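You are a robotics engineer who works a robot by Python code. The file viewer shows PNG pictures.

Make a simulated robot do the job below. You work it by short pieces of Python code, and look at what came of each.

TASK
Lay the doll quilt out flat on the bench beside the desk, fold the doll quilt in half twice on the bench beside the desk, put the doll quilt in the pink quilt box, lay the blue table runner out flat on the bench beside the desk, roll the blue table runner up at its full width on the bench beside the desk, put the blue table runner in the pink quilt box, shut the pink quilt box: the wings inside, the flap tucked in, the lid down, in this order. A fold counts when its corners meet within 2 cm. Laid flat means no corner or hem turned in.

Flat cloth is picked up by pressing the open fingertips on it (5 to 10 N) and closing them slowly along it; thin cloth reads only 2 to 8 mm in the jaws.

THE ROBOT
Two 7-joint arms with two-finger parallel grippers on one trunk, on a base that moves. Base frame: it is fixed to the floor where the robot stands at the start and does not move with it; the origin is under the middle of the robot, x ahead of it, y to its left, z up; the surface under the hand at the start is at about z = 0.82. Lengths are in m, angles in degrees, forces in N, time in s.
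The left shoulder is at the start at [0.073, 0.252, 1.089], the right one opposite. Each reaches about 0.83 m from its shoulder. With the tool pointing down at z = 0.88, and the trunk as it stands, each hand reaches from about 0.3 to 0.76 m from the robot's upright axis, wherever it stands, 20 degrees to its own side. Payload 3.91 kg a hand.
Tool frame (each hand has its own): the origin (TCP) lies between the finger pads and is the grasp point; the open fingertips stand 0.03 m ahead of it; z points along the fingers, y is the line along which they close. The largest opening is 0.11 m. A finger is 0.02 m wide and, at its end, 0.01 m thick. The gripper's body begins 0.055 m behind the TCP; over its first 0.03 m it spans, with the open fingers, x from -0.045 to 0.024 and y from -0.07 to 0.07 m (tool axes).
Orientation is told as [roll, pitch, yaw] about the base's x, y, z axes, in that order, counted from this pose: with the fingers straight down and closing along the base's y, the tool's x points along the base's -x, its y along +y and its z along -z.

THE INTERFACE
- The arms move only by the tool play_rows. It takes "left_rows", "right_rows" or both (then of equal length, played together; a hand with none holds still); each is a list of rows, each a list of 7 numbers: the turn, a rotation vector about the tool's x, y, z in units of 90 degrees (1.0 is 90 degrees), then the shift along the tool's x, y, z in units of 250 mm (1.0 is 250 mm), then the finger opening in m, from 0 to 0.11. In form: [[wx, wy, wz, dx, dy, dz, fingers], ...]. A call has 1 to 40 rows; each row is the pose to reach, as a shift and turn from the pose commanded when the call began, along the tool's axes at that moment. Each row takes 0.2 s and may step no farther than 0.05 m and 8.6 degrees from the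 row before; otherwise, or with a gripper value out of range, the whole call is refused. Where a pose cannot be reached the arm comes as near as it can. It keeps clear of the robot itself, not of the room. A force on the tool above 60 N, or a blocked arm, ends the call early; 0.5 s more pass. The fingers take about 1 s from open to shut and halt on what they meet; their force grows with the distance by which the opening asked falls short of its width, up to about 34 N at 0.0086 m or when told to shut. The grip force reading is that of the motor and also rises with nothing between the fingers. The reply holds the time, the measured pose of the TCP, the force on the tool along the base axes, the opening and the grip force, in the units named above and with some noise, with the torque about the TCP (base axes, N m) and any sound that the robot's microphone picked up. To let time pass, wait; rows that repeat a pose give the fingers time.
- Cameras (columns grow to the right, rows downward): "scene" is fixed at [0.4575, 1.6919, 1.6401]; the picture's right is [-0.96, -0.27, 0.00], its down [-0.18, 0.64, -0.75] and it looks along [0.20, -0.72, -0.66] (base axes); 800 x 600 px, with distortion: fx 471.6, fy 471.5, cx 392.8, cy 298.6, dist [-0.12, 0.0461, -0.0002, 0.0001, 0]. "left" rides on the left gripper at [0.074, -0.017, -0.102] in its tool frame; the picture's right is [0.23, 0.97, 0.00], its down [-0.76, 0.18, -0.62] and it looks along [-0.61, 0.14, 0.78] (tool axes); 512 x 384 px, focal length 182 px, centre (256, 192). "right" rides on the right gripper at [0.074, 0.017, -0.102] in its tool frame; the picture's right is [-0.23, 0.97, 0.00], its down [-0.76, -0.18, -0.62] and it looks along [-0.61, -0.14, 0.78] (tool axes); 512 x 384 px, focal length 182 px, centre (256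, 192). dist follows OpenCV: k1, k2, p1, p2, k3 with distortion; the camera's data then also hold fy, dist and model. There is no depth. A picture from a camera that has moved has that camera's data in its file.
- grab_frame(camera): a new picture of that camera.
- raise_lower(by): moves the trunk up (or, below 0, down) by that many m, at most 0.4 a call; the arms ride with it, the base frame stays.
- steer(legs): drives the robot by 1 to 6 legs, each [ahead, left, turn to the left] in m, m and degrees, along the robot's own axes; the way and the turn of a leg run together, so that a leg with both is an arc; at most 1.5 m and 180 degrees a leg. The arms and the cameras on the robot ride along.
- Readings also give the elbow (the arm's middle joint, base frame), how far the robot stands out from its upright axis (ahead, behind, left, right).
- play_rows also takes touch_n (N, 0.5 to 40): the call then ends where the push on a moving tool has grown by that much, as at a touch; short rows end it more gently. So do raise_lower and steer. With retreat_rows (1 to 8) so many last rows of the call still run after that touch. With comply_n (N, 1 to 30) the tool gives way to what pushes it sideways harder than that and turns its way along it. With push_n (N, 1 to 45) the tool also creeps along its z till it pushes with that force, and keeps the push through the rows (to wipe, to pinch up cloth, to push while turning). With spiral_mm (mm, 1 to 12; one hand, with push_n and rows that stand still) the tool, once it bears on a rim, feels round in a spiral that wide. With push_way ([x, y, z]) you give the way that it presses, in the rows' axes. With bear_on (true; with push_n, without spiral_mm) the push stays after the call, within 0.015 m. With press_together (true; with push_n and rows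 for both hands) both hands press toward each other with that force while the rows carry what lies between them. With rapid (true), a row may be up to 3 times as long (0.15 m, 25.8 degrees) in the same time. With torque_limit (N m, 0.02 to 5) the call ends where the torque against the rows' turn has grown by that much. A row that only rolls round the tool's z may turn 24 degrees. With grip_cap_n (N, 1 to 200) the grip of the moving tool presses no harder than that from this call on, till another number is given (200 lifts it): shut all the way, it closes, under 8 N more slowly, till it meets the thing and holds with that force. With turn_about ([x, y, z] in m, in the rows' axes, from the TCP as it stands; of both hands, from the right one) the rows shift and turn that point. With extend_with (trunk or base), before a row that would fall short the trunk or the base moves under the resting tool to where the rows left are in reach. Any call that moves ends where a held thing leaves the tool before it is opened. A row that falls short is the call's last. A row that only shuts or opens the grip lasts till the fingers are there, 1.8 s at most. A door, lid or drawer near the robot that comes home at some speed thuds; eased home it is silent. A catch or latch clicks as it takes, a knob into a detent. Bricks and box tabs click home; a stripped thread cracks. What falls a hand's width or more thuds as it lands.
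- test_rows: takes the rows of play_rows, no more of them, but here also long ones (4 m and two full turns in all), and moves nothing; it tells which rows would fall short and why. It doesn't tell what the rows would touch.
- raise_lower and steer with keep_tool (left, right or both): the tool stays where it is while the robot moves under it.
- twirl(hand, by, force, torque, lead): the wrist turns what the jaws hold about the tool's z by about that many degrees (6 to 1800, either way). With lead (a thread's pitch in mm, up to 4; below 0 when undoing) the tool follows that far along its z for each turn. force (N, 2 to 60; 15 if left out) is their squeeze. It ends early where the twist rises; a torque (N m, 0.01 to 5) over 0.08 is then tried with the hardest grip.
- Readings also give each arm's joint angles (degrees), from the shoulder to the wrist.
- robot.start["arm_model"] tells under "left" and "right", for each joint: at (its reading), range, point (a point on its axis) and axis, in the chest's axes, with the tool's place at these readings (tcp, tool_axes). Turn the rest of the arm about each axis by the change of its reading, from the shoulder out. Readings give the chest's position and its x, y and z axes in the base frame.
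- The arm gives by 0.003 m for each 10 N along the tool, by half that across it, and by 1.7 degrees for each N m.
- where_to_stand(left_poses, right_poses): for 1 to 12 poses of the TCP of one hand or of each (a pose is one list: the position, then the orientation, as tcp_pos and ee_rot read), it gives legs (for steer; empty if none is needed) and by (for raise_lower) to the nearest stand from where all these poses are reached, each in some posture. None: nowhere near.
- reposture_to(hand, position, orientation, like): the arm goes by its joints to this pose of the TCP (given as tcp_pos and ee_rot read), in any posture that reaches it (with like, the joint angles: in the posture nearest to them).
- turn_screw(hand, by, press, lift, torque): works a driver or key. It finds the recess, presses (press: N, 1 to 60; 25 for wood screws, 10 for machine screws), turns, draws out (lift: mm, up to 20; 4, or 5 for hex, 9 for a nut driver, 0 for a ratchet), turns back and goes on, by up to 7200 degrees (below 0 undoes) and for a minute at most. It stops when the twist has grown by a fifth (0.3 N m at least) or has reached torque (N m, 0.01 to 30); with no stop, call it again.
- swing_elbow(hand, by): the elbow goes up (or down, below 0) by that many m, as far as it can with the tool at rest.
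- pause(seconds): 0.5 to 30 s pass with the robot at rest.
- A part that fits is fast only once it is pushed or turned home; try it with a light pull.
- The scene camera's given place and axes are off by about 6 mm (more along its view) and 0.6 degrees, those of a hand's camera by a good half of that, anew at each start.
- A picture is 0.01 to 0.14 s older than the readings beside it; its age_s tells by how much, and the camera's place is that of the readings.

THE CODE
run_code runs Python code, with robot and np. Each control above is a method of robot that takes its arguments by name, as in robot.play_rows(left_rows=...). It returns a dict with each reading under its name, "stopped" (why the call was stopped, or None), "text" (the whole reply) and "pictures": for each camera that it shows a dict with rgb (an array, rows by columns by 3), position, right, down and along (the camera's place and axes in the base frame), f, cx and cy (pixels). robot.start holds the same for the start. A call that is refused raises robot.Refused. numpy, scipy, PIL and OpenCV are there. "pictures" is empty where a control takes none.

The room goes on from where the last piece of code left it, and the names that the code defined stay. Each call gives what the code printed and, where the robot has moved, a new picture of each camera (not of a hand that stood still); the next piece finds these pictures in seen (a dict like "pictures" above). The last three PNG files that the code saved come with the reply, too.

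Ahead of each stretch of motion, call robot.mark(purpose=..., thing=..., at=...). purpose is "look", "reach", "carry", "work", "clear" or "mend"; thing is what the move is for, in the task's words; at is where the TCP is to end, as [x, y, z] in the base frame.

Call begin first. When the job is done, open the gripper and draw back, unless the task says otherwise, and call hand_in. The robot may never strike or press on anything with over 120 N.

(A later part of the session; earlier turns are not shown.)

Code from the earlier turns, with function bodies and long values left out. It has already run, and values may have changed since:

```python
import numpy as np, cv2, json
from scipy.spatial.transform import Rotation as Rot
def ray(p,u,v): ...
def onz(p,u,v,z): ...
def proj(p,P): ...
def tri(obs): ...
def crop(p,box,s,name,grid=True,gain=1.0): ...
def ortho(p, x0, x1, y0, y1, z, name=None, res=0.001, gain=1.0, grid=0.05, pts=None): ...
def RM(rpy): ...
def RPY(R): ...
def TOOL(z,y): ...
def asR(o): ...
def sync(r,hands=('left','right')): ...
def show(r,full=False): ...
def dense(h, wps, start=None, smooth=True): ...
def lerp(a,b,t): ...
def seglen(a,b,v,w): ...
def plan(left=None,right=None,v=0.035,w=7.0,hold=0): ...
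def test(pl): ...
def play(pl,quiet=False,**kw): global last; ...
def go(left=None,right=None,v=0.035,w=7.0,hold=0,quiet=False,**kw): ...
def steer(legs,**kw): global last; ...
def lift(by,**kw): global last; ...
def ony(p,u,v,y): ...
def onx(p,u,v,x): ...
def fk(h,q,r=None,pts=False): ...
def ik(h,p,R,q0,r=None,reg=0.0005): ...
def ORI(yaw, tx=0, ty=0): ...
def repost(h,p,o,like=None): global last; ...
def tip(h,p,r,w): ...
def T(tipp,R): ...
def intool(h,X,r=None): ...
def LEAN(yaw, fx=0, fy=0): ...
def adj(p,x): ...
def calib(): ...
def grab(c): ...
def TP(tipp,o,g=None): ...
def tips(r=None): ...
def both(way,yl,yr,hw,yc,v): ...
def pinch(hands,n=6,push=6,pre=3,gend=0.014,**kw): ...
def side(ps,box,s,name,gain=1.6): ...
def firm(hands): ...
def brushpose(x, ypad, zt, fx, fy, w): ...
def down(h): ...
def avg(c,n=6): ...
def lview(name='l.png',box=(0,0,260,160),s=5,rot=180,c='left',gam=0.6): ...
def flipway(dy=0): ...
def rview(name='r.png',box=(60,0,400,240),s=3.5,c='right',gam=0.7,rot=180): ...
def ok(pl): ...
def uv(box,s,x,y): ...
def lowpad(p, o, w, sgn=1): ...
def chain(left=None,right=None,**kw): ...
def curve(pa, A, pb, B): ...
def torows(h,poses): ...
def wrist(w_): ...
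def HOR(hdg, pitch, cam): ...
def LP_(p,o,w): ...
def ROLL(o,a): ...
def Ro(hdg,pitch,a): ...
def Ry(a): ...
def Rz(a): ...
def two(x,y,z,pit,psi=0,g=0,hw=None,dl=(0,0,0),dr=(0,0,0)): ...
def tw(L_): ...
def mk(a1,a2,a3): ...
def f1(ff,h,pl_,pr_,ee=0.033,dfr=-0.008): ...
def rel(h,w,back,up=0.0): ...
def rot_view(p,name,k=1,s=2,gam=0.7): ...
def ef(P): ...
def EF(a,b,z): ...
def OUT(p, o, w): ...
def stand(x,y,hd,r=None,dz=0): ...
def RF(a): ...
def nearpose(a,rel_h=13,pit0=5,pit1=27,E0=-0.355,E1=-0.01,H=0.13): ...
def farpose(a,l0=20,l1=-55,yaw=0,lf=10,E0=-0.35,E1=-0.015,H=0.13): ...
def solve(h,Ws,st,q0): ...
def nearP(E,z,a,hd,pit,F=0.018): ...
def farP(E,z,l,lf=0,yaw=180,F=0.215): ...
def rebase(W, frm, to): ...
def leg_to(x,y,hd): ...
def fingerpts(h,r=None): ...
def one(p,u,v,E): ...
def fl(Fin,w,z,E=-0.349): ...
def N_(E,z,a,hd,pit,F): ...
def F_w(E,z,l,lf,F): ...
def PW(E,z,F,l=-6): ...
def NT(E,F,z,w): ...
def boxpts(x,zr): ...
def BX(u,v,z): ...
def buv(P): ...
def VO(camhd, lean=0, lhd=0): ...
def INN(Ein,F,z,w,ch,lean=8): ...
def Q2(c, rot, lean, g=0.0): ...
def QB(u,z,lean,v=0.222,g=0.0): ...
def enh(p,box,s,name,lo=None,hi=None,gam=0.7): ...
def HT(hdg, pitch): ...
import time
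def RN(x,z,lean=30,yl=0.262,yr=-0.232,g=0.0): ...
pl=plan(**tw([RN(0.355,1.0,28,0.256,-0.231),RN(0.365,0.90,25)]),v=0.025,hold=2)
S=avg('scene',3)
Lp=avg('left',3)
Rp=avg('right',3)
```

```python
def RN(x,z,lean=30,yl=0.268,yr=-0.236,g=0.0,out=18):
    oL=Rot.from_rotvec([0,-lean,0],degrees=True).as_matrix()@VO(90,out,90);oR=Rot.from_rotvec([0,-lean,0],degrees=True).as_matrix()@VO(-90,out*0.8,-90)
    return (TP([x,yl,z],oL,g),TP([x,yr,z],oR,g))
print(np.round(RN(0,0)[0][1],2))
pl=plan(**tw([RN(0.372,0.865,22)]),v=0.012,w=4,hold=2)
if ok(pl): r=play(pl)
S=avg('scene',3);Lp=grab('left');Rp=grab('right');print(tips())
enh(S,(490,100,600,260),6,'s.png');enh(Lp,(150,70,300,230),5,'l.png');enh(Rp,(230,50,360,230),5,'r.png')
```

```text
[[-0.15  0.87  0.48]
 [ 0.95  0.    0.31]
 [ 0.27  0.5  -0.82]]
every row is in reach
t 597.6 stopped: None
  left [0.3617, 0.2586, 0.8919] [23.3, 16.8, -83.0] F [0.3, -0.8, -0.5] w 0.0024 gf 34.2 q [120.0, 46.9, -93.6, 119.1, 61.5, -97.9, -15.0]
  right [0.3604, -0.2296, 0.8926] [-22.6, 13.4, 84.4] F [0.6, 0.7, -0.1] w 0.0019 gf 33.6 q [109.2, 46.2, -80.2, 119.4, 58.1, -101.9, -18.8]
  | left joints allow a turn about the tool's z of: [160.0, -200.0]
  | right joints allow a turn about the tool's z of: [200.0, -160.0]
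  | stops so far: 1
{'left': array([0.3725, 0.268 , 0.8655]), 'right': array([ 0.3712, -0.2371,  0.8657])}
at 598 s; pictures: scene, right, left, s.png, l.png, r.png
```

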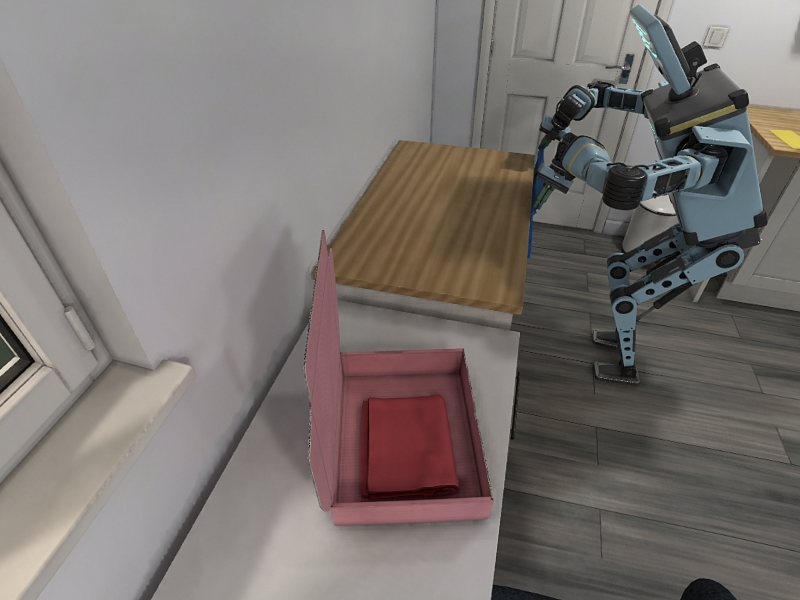

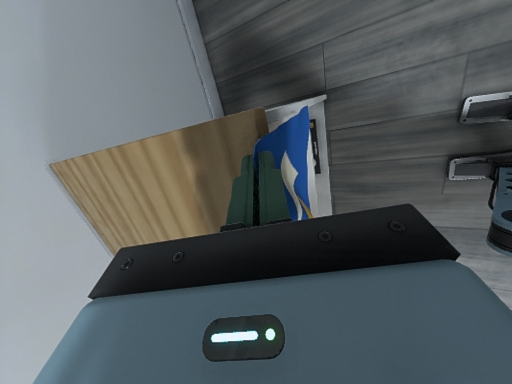

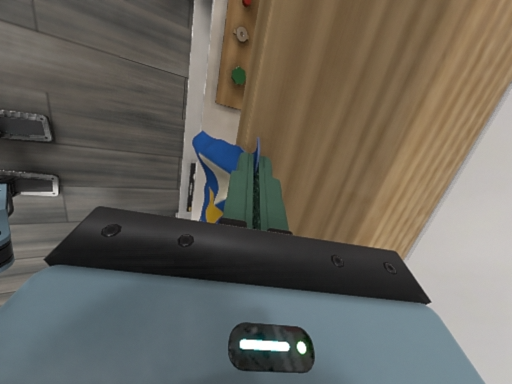

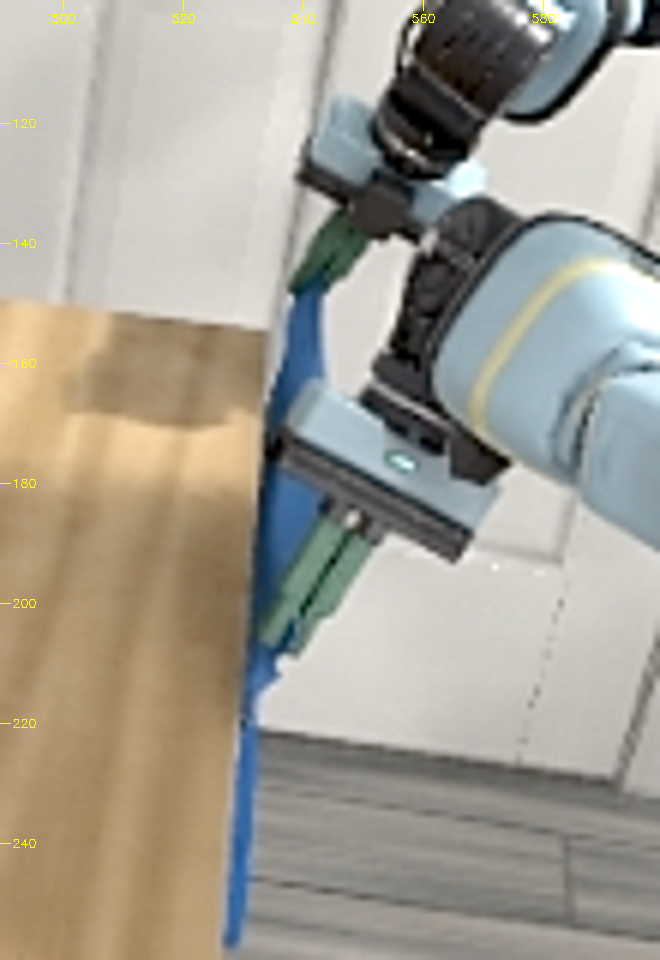

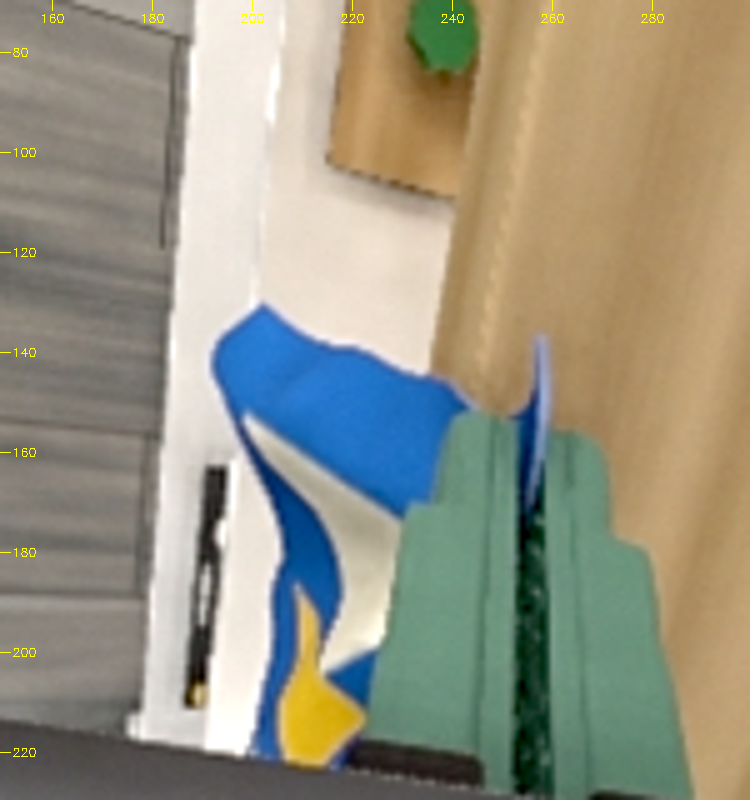

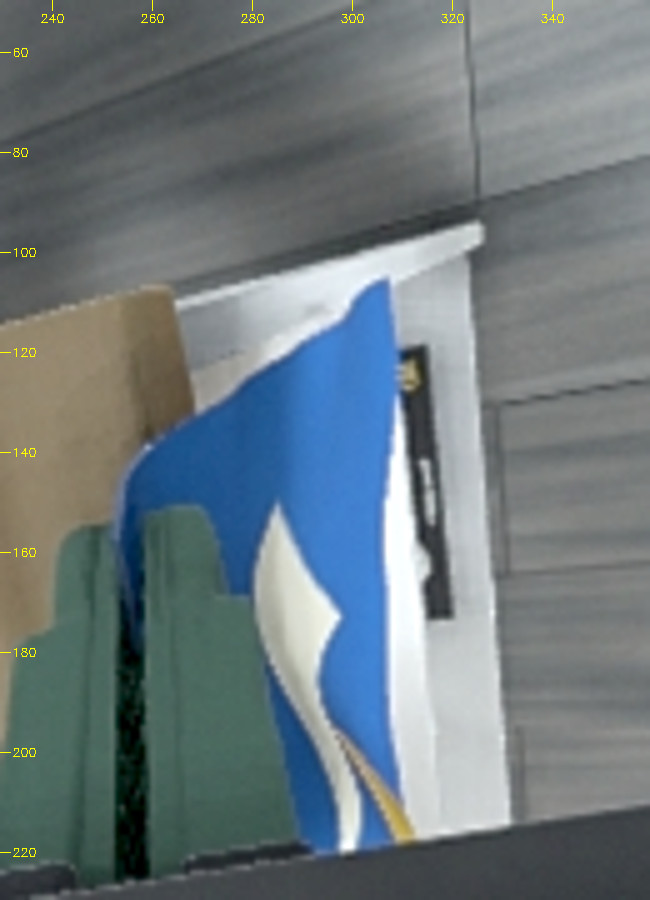

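```python
pl=plan(**tw([RN(0.40,0.850,20),RN(0.47,0.842,17,0.269,-0.236),RN(0.565,0.836,12,0.269,-0.236)]),v=0.016,w=4,hold=1)
if ok(pl): r=play(pl)
S=avg('scene',4);Lp=avg('left',3);Rp=avg('right',3);print(tips())
enh(S,(440,120,560,240),8,'s.png');enh(Lp,(20,40,300,260),4,'l.png');enh(Rp,(220,30,500,250),4,'r.png')
```

```text
every row is in reach
t 602.0 stopped: None
  left [0.5588, 0.2584, 0.865] [13.0, 17.4, -85.9] F [-0.3, -0.2, -0.5] w 0.0024 gf 33.8 q [117.9, 19.6, -92.0, 52.5, 67.9, -86.1, -53.2]
  right [0.5586, -0.2293, 0.8644] [-12.5, 14.0, 86.7] F [-0.1, 0.3, -0.8] w 0.0019 gf 33.2 q [113.5, 18.7, -80.8, 52.2, 61.7, -88.9, -55.5]
  | left joints allow a turn about the tool's z of: [120.0, -230.0]
  | right joints allow a turn about the tool's z of: [240.0, -120.0]
  | stops so far: 1
{'left': array([0.5649, 0.2676, 0.8371]), 'right': array([ 0.5647, -0.2367,  0.836 ])}
at 603 s; pictures: scene, right, left, s.png, l.png, r.png
```

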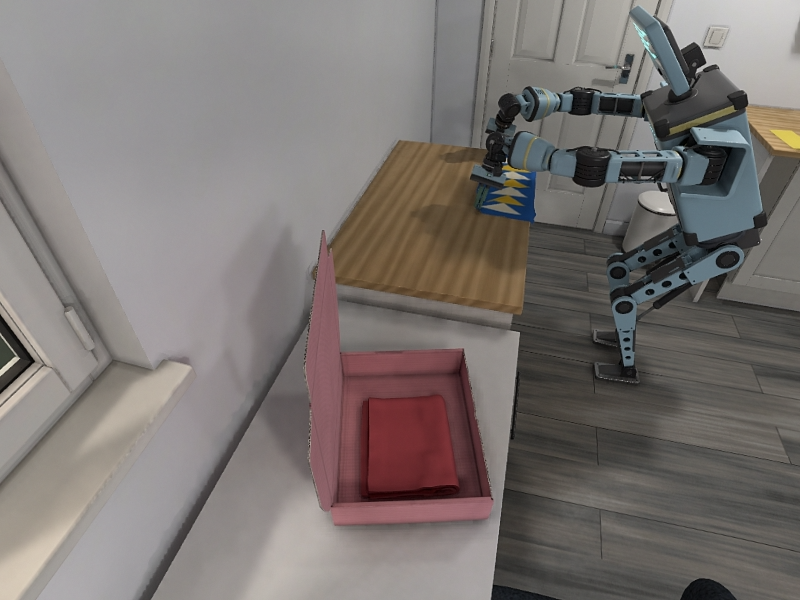

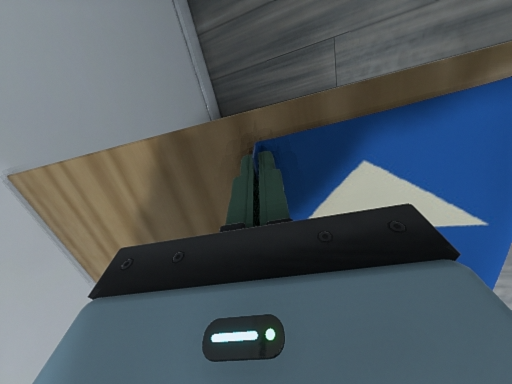

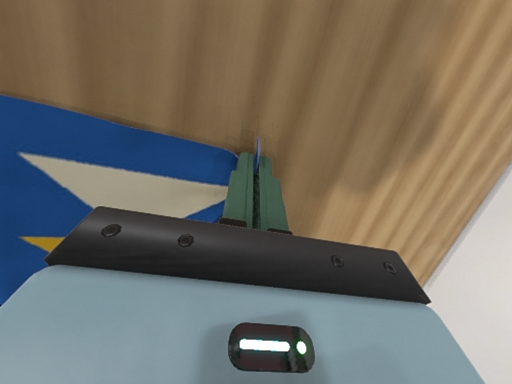

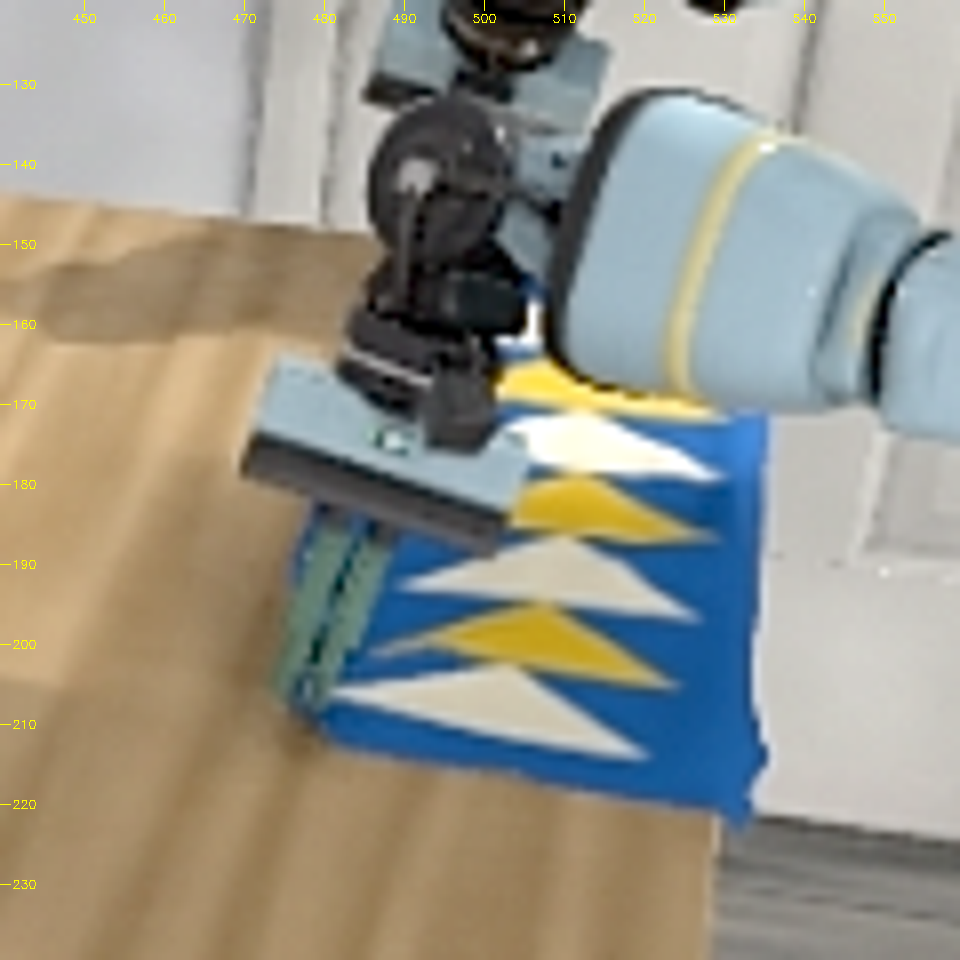

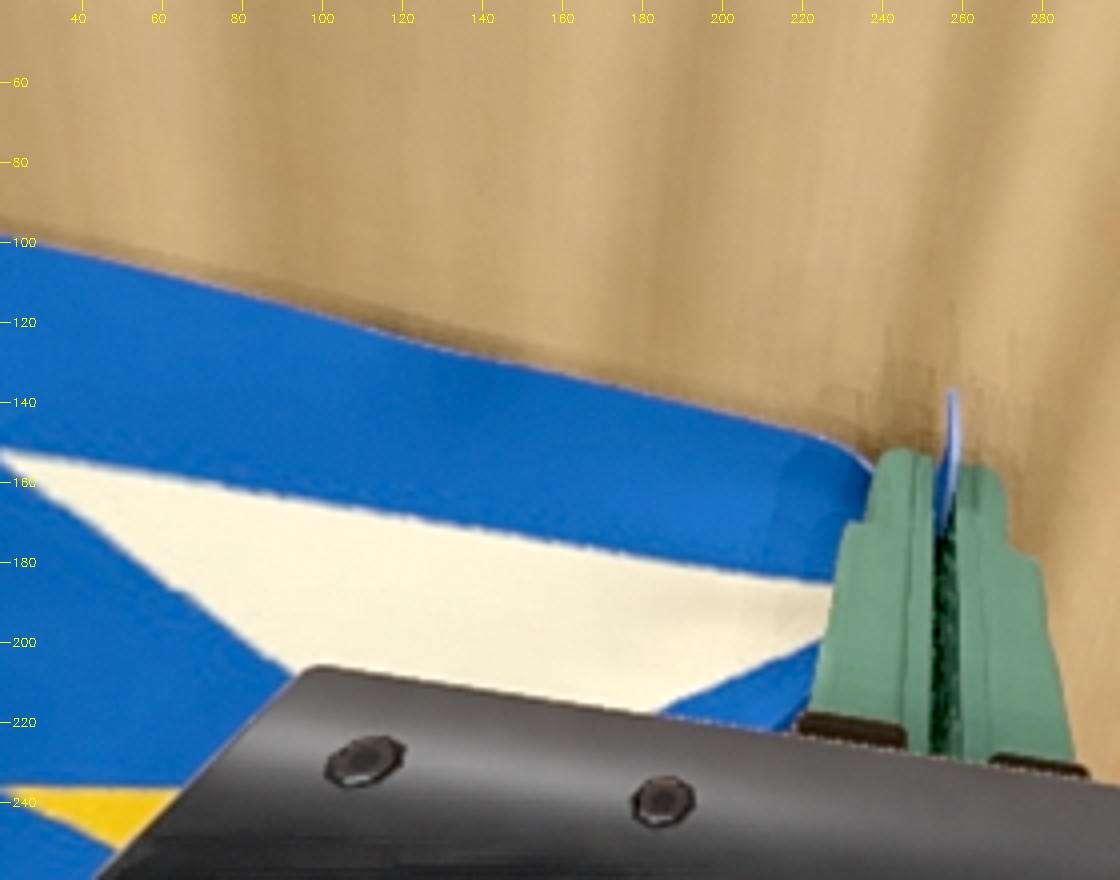

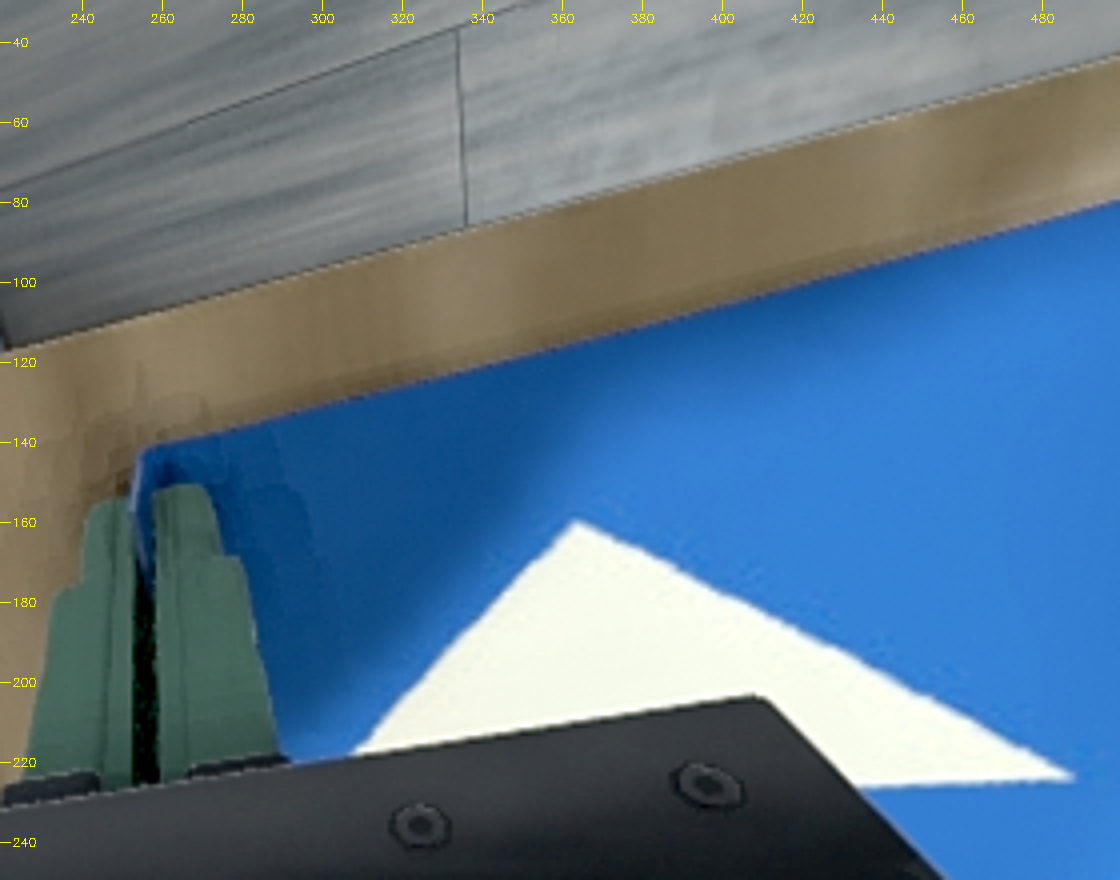

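```python
for p in [(511,228),(492,290),(488,224),(364,160),(511,77),(300,131)]: print(p,np.round(onz(Rp,*p,0.821),4))
print('bench end',np.round(onz(Rp,511,42,0.8204),4),np.round(onz(Rp,300,97,0.8204),4))
for p in [(20,153),(0,96),(200,142)]: print(p,np.round(onz(Lp,*p,0.821),4))
for p in [(521,214),(481,206),(533,222),(529,221),(535,185),(530,185)]: print(p,np.round(onz(S,*p,0.821),4))
enh(Rp,(440,180,512,320),6,'r.png')
```

```text
(511, 228) [ 0.3827 -0.1541  0.821 ]
(492, 290) [ 0.3788 -0.0862  0.821 ]
(488, 224) [ 0.3963 -0.1583  0.821 ]
(364, 160) [ 0.4807 -0.2223  0.821 ]
(511, 77) [ 0.4076 -0.2601  0.821 ]
(300, 131) [ 0.5259 -0.2533  0.821 ]
bench end [ 0.4113 -0.2776  0.8204] [ 0.5229 -0.2772  0.8204]
(20, 153) [0.409  0.2469 0.821 ]
(0, 96) [0.4056 0.2802 0.821 ]
(200, 142) [0.5191 0.2753 0.821 ]
(521, 214) [0.4148 0.2414 0.821 ]
(481, 206) [0.553  0.2254 0.821 ]
(533, 222) [0.3728 0.2823 0.821 ]
(529, 221) [0.386  0.2797 0.821 ]
(535, 185) [0.3763 0.0115 0.821 ]
(530, 185) [0.3946 0.0171 0.821 ]
at 603 s; pictures: r.png
```

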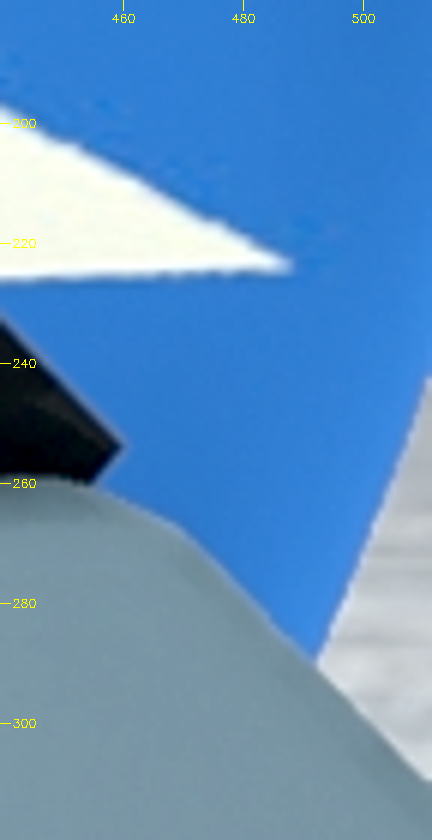

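```python
pl=plan(**tw([RN(0.598,0.834,19,0.269,-0.236)]),v=0.011,w=3,hold=1)
if ok(pl): r=play(pl)
S=avg('scene',6);Lp=avg('left',3);Rp=avg('right',3);print(tips())
enh(S,(440,120,560,240),8,'s.png')
```

```text
every row is in reach
t 603.8 stopped: None
  left [0.5868, 0.2592, 0.8623] [19.5, 17.0, -84.2] F [-1.0, -0.2, -0.1] w 0.0024 gf 33.9 q [117.1, 16.9, -91.9, 46.8, 63.9, -79.4, -53.5]
  right [0.5877, -0.2308, 0.8616] [-19.6, 13.4, 85.2] F [0.1, -0.2, -0.6] w 0.0019 gf 32.9 q [112.9, 16.9, -80.7, 48.1, 57.6, -81.4, -55.4]
  | left joints allow a turn about the tool's z of: [120.0, -230.0]
  | right joints allow a turn about the tool's z of: [240.0, -120.0]
  | stops so far: 1
{'left': array([0.5959, 0.2684, 0.8353]), 'right': array([ 0.5972, -0.2382,  0.8341])}
at 604 s; pictures: scene, right, left, s.png
```

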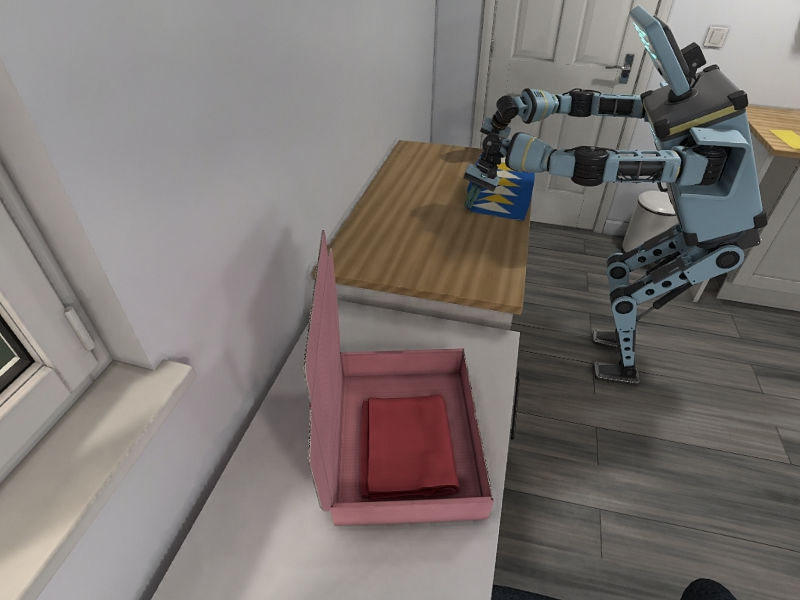

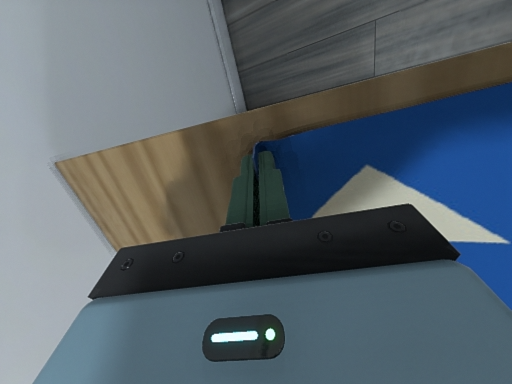

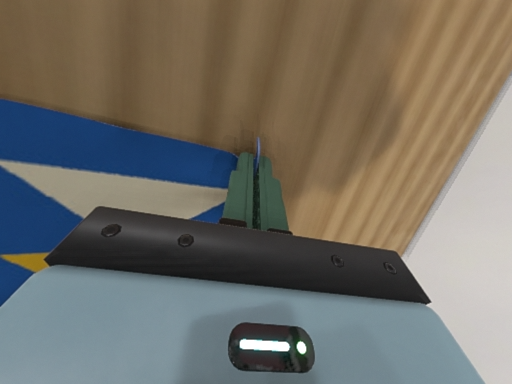

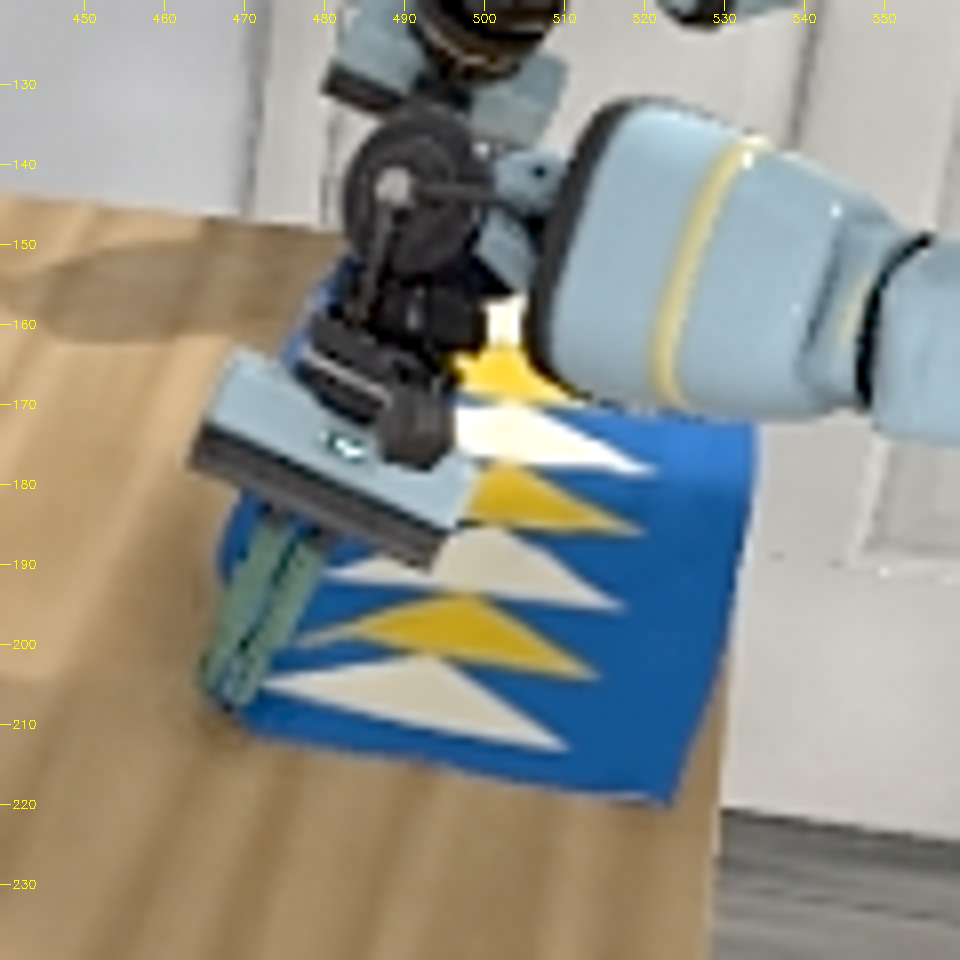

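```python
ortho(S,0.33,0.70,-0.33,0.36,0.821,'o.png',res=0.0007,gain=1.4)
for p in [(523.5,220),(528,207),(532,193),(534,180),(534.5,173),(510.5,213),(514.5,204),(517.5,195),(520,186),(521.5,178)]: print(p,np.round(onz(S,*p,0.821),4))
for p in [(509,242),(367,165),(511,83)]: print(p,np.round(onz(Rp,*p,0.821),4))
```

```text
(523.5, 220) [0.4042 0.2784 0.821 ]
(528, 207) [0.3939 0.1865 0.821 ]
(532, 193) [0.3847 0.0789 0.821 ]
(534, 180) [ 0.3815 -0.0294  0.821 ]
(534.5, 173) [ 0.3819 -0.0914  0.821 ]
(510.5, 213) [0.45   0.2447 0.821 ]
(514.5, 204) [0.4411 0.1787 0.821 ]
(517.5, 195) [0.4352 0.1095 0.821 ]
(520, 186) [0.4307 0.0362 0.821 ]
(521.5, 178) [ 0.4291 -0.0324  0.821 ]
(509, 242) [ 0.4337 -0.1622  0.821 ]
(367, 165) [ 0.5162 -0.2248  0.821 ]
(511, 83) [ 0.4548 -0.2619  0.821 ]
at 604 s; pictures: o.png
```

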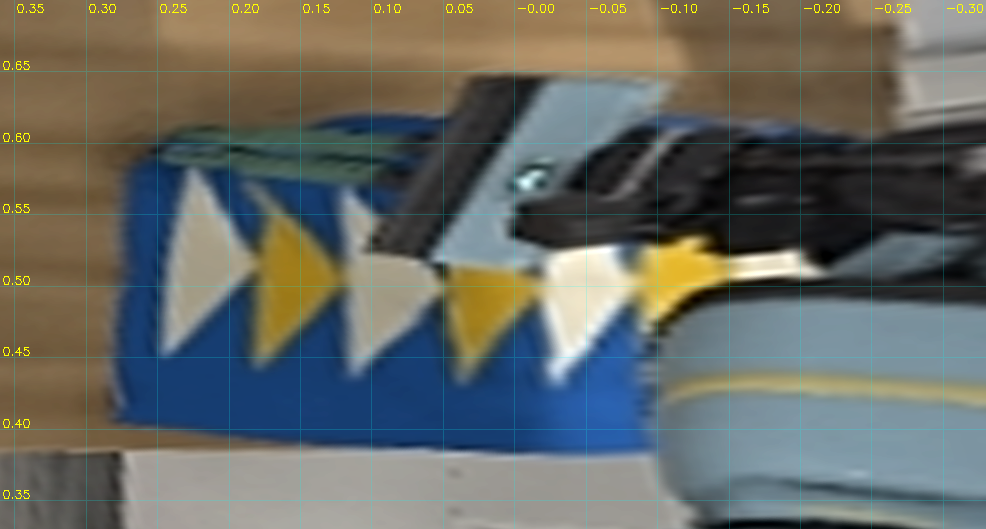

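```python
pl=plan(**tw([RN(0.602,0.834,20,0.285,-0.234)]),v=0.005,w=3,hold=2)
if ok(pl): r=play(pl)
S=avg('scene',6);Lp=avg('left',3);Rp=avg('right',3);print(tips())
ortho(S,0.33,0.70,-0.33,0.36,0.821,'o.png',res=0.0007,gain=1.4)
for p in [(532,193),(534,180)]: print(p,np.round(onz(S,*p,0.821),4))
```

```text
every row is in reach
t 605.2 stopped: None
  left [0.591, 0.2743, 0.8607] [20.9, 17.0, -83.9] F [-0.1, 0.2, 0.6] w 0.0024 gf 34.0 q [117.7, 18.3, -94.1, 46.7, 65.3, -77.0, -54.0]
  right [0.5921, -0.2265, 0.8615] [-20.7, 13.4, 84.8] F [0.6, 0.5, -0.3] w 0.0019 gf 33.6 q [112.9, 16.2, -80.8, 47.0, 56.9, -80.4, -55.3]
  | left joints allow a turn about the tool's z of: [120.0, -230.0]
  | right joints allow a turn about the tool's z of: [240.0, -120.0]
  | stops so far: 1
{'left': array([0.6008, 0.2836, 0.8339]), 'right': array([ 0.6021, -0.2339,  0.8342])}
(532, 193) [0.3847 0.0789 0.821 ]
(534, 180) [ 0.3815 -0.0294  0.821 ]
at 605 s; pictures: scene, right, left, o.png
```

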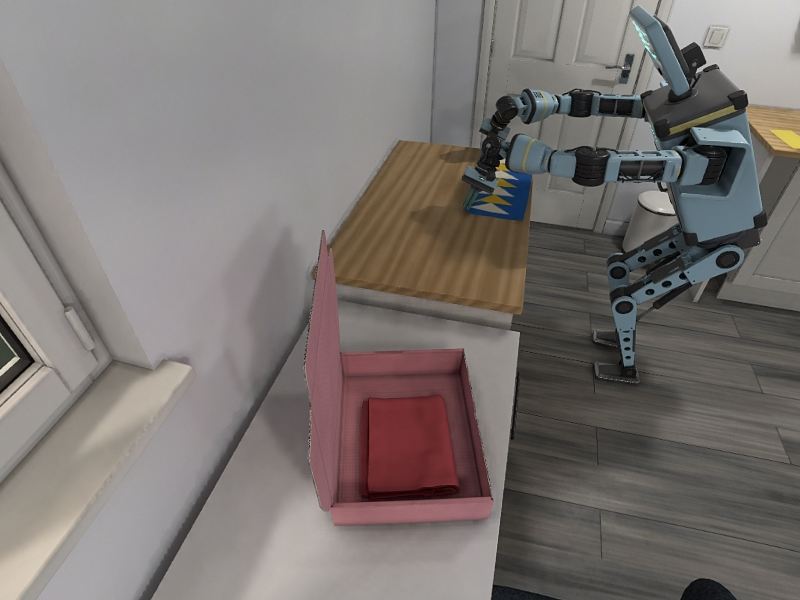

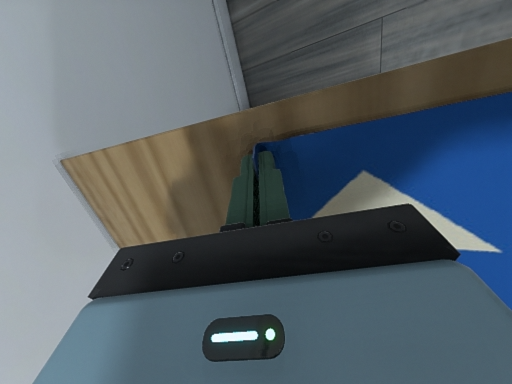

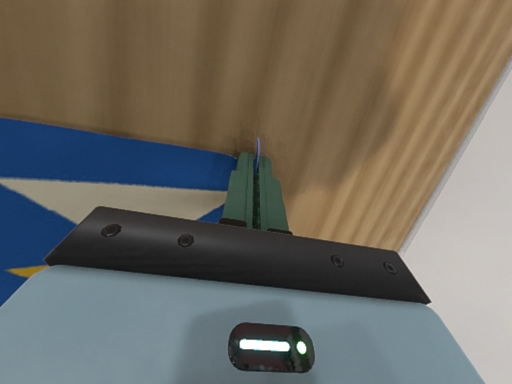

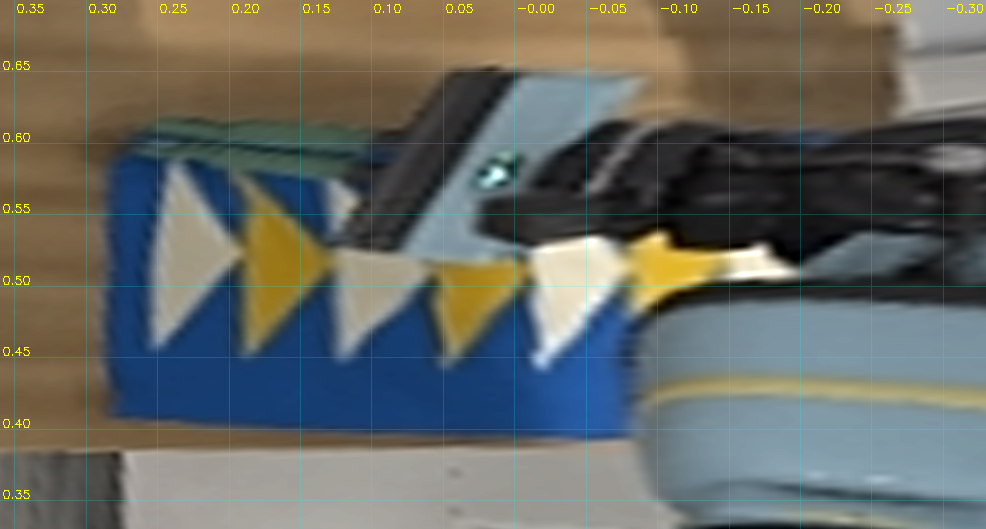

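```python
robot.mark(purpose='clear',thing='blue table runner',at=[0.55,0.25,0.96])
W=[RN(0.610,0.837,22,0.285,-0.234,0.02),RN(0.622,0.844,26,0.285,-0.234,0.046),RN(0.620,0.875,30,0.283,-0.233,0.05),RN(0.58,0.94,30,0.25,-0.225,0.05,10)]
pl=plan(**tw(W),v=[0.005,0.007,0.015,0.03],w=4);print(len(pl['left']))
if ok(pl): r=play(pl)
S=avg('scene',6);Lp=avg('left',3);Rp=avg('right',3);print(tips())
enh(S,(440,120,560,240),8,'s.png')
```

```text
10
every row is in reach
t 607.8 stopped: None
  left [0.5647, 0.2449, 0.9669] [30.4, 8.9, -85.1] F [0.5, 0.0, -0.7] w 0.0503 gf 0.1 q [125.0, 29.8, -89.4, 72.5, 64.4, -79.2, -42.7]
  right [0.5649, -0.222, 0.9651] [-30.1, 7.0, 85.8] F [-0.2, -0.1, 0.8] w 0.0504 gf 0.1 q [118.1, 28.6, -77.2, 72.0, 58.1, -83.6, -46.1]
  | left joints allow a turn about the tool's z of: [130.0, -270.0]
  | right joints allow a turn about the tool's z of: [270.0, -130.0]
  | stops so far: 1
{'left': array([0.5795, 0.2502, 0.9413]), 'right': array([ 0.5797, -0.2263,  0.9393])}
at 608 s; pictures: scene, right, left, s.png
```

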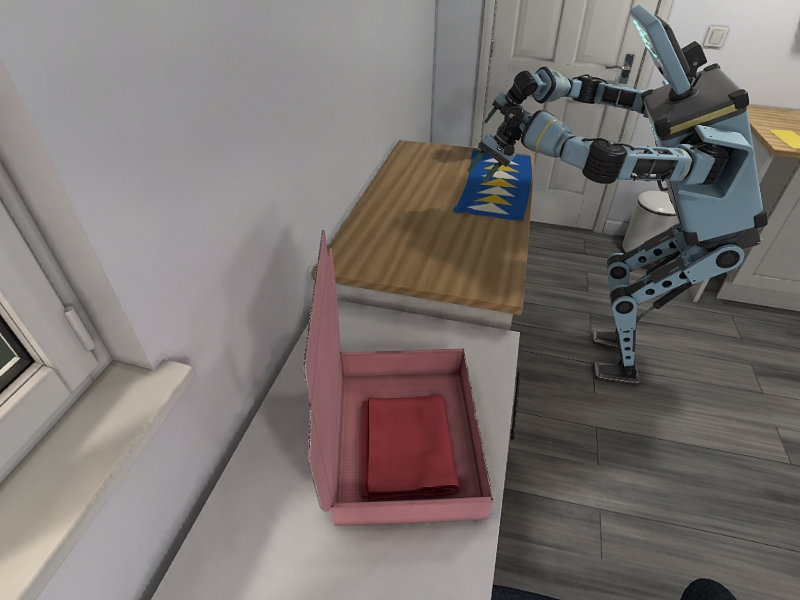

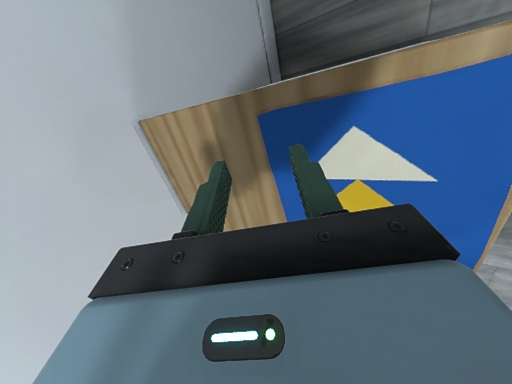

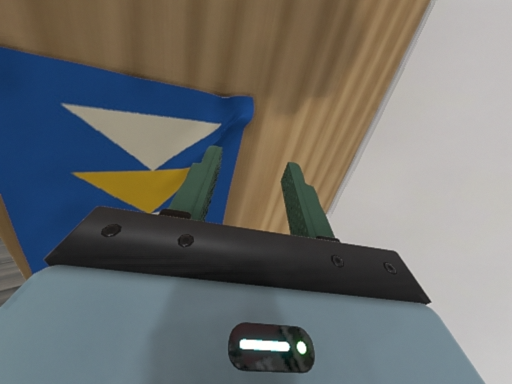

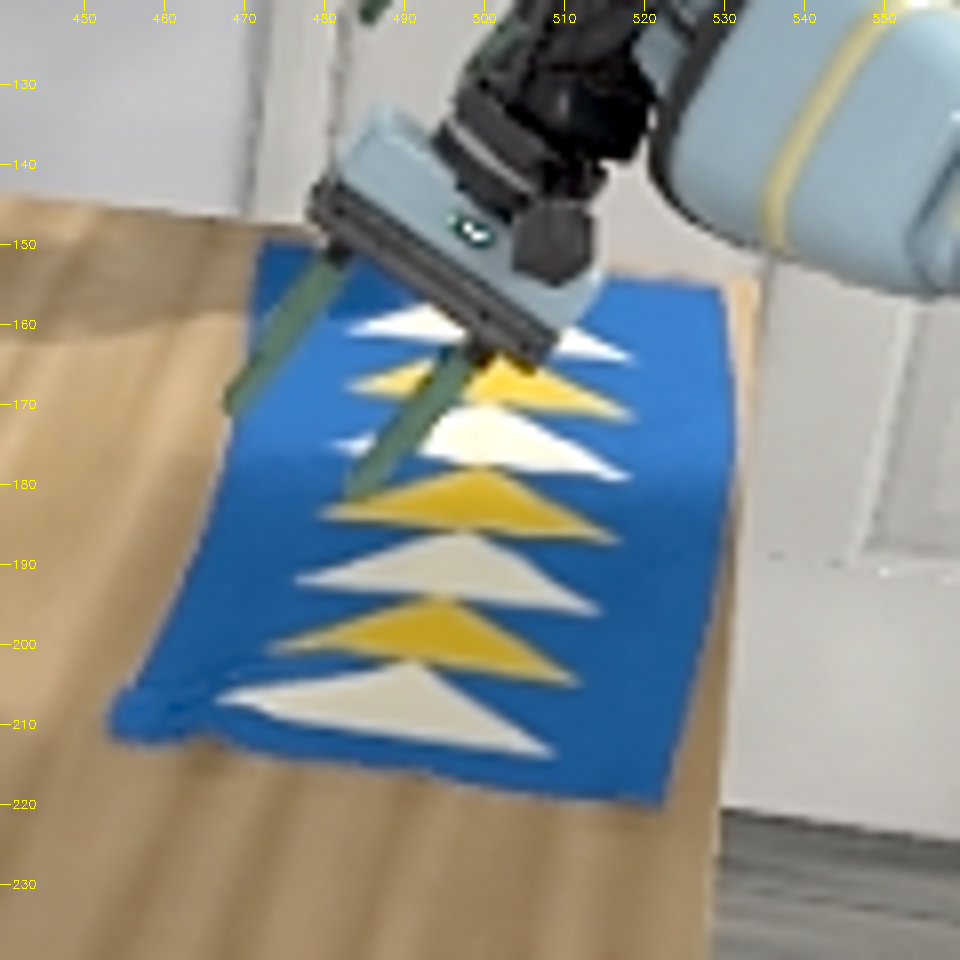

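```python
Lp=avg('left',8);S=avg('scene',10);Rp=avg('right',4)
enh(Lp,(190,75,290,165),11,'l.png',gam=0.6);enh(S,(445,195,485,222),22,'s.png',gam=0.6)
ortho(S,0.33,0.72,-0.33,0.36,0.821,'o.png',res=0.0007,gain=1.4)
for p in [(253,97),(254,115),(222,98),(245,127),(222,124),(236,170),(200,93)]: print(p,np.round(onz(Lp,*p,0.822),4))
for p in [(258,115),(286,215),(354,126),(437,181)]: print(p,np.round(onz(Rp,*p,0.821),4))
```

```text
(253, 97) [0.6378 0.2953 0.822 ]
(254, 115) [0.6452 0.2734 0.822 ]
(222, 98) [0.5942 0.286  0.822 ]
(245, 127) [0.6343 0.2555 0.822 ]
(222, 124) [0.5987 0.2555 0.822 ]
(236, 170) [0.6328 0.1881 0.822 ]
(200, 93) [0.567  0.2862 0.822 ]
(258, 115) [ 0.6442 -0.2463  0.821 ]
(286, 215) [ 0.6297 -0.0675  0.821 ]
(354, 126) [ 0.5225 -0.2186  0.821 ]
(437, 181) [ 0.4427 -0.1535  0.821 ]
at 608 s; pictures: l.png, s.png, o.png
```

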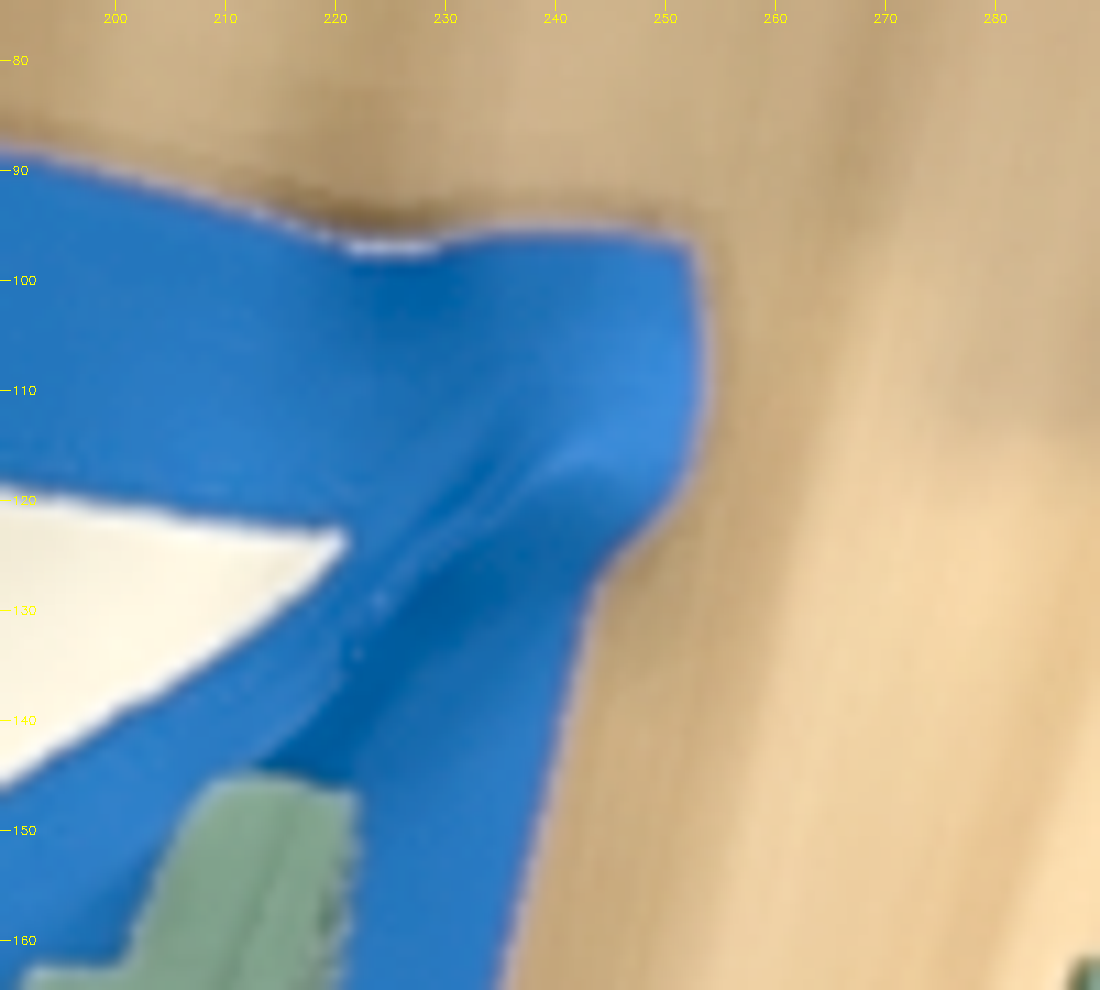

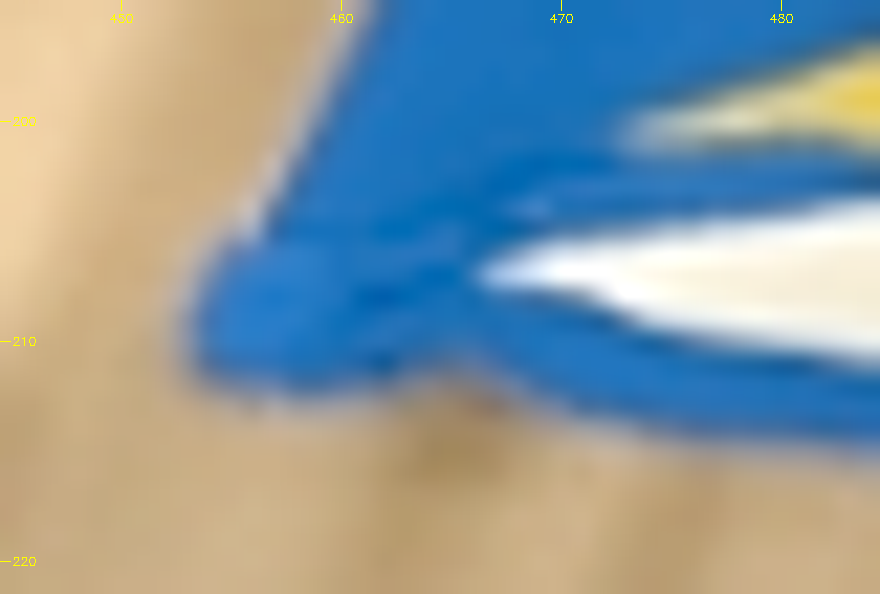

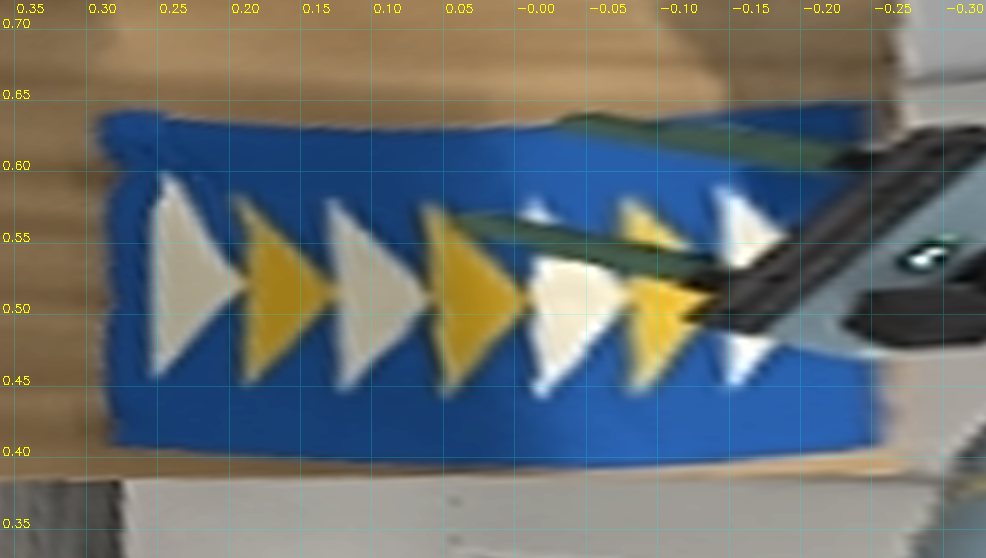

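```python
print('bump',tri([(S,465,210.7),(Lp,225,97)]))
print('corner',tri([(S,454,211.5),(Lp,252.5,96.5)]))
print('flat hem',tri([(S,476,214.3),(Lp,190,87.5)]))
print('tri corner',tri([(S,466.3,207),(Lp,221.5,123.5)]),tri([(S,509,214),(Lp,61,103)]))
print('ridge',tri([(S,453.5,207.5),(Lp,253,118)]))
```

```text
bump (array([0.5978, 0.2877, 0.8287]), [0.0026, 0.0026])
corner (array([0.6355, 0.2956, 0.8254]), [0.0006, 0.0006])
flat hem (array([0.559 , 0.2891, 0.8221]), [0.0032, 0.0032])
tri corner (array([0.5984, 0.2562, 0.8257]), [0.002, 0.002]) (array([0.452 , 0.2559, 0.8234]), [0.0025, 0.0025])
ridge (array([0.6421, 0.2697, 0.8258]), [0.0, 0.0])
at 608 s; pictures: none, as the robot has not moved
```

```python
r=robot.pause(seconds=2.0);last=r
SFL=S
Rp=avg('right',6)
def mask_blue(p):
    a=p['rgb'].astype(float);return (a[...,2]>a[...,0]*1.6+10)&(a[...,2]>a[...,1]*1.15)
m=mask_blue(Rp)
for u in range(270,512,40):
    v=np.argmax(m[:200,u]);print(u,v,np.round(onz(Rp,u,v-0.5,0.822),4))
ortho(Rp,0.35,0.70,-0.33,0.0,0.821,'o.png',res=0.0004,gain=1.4)
```

```text
270 111 [ 0.6235 -0.2495  0.822 ]
310 102 [ 0.5692 -0.2517  0.822 ]
350 93 [ 0.5272 -0.2534  0.822 ]
390 85 [ 0.4936 -0.2539  0.822 ]
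430 76 [ 0.4662 -0.2551  0.822 ]
470 66 [ 0.4436 -0.2567  0.822 ]
510 55 [ 0.4248 -0.2588  0.822 ]
at 610 s; pictures: scene, o.png
```

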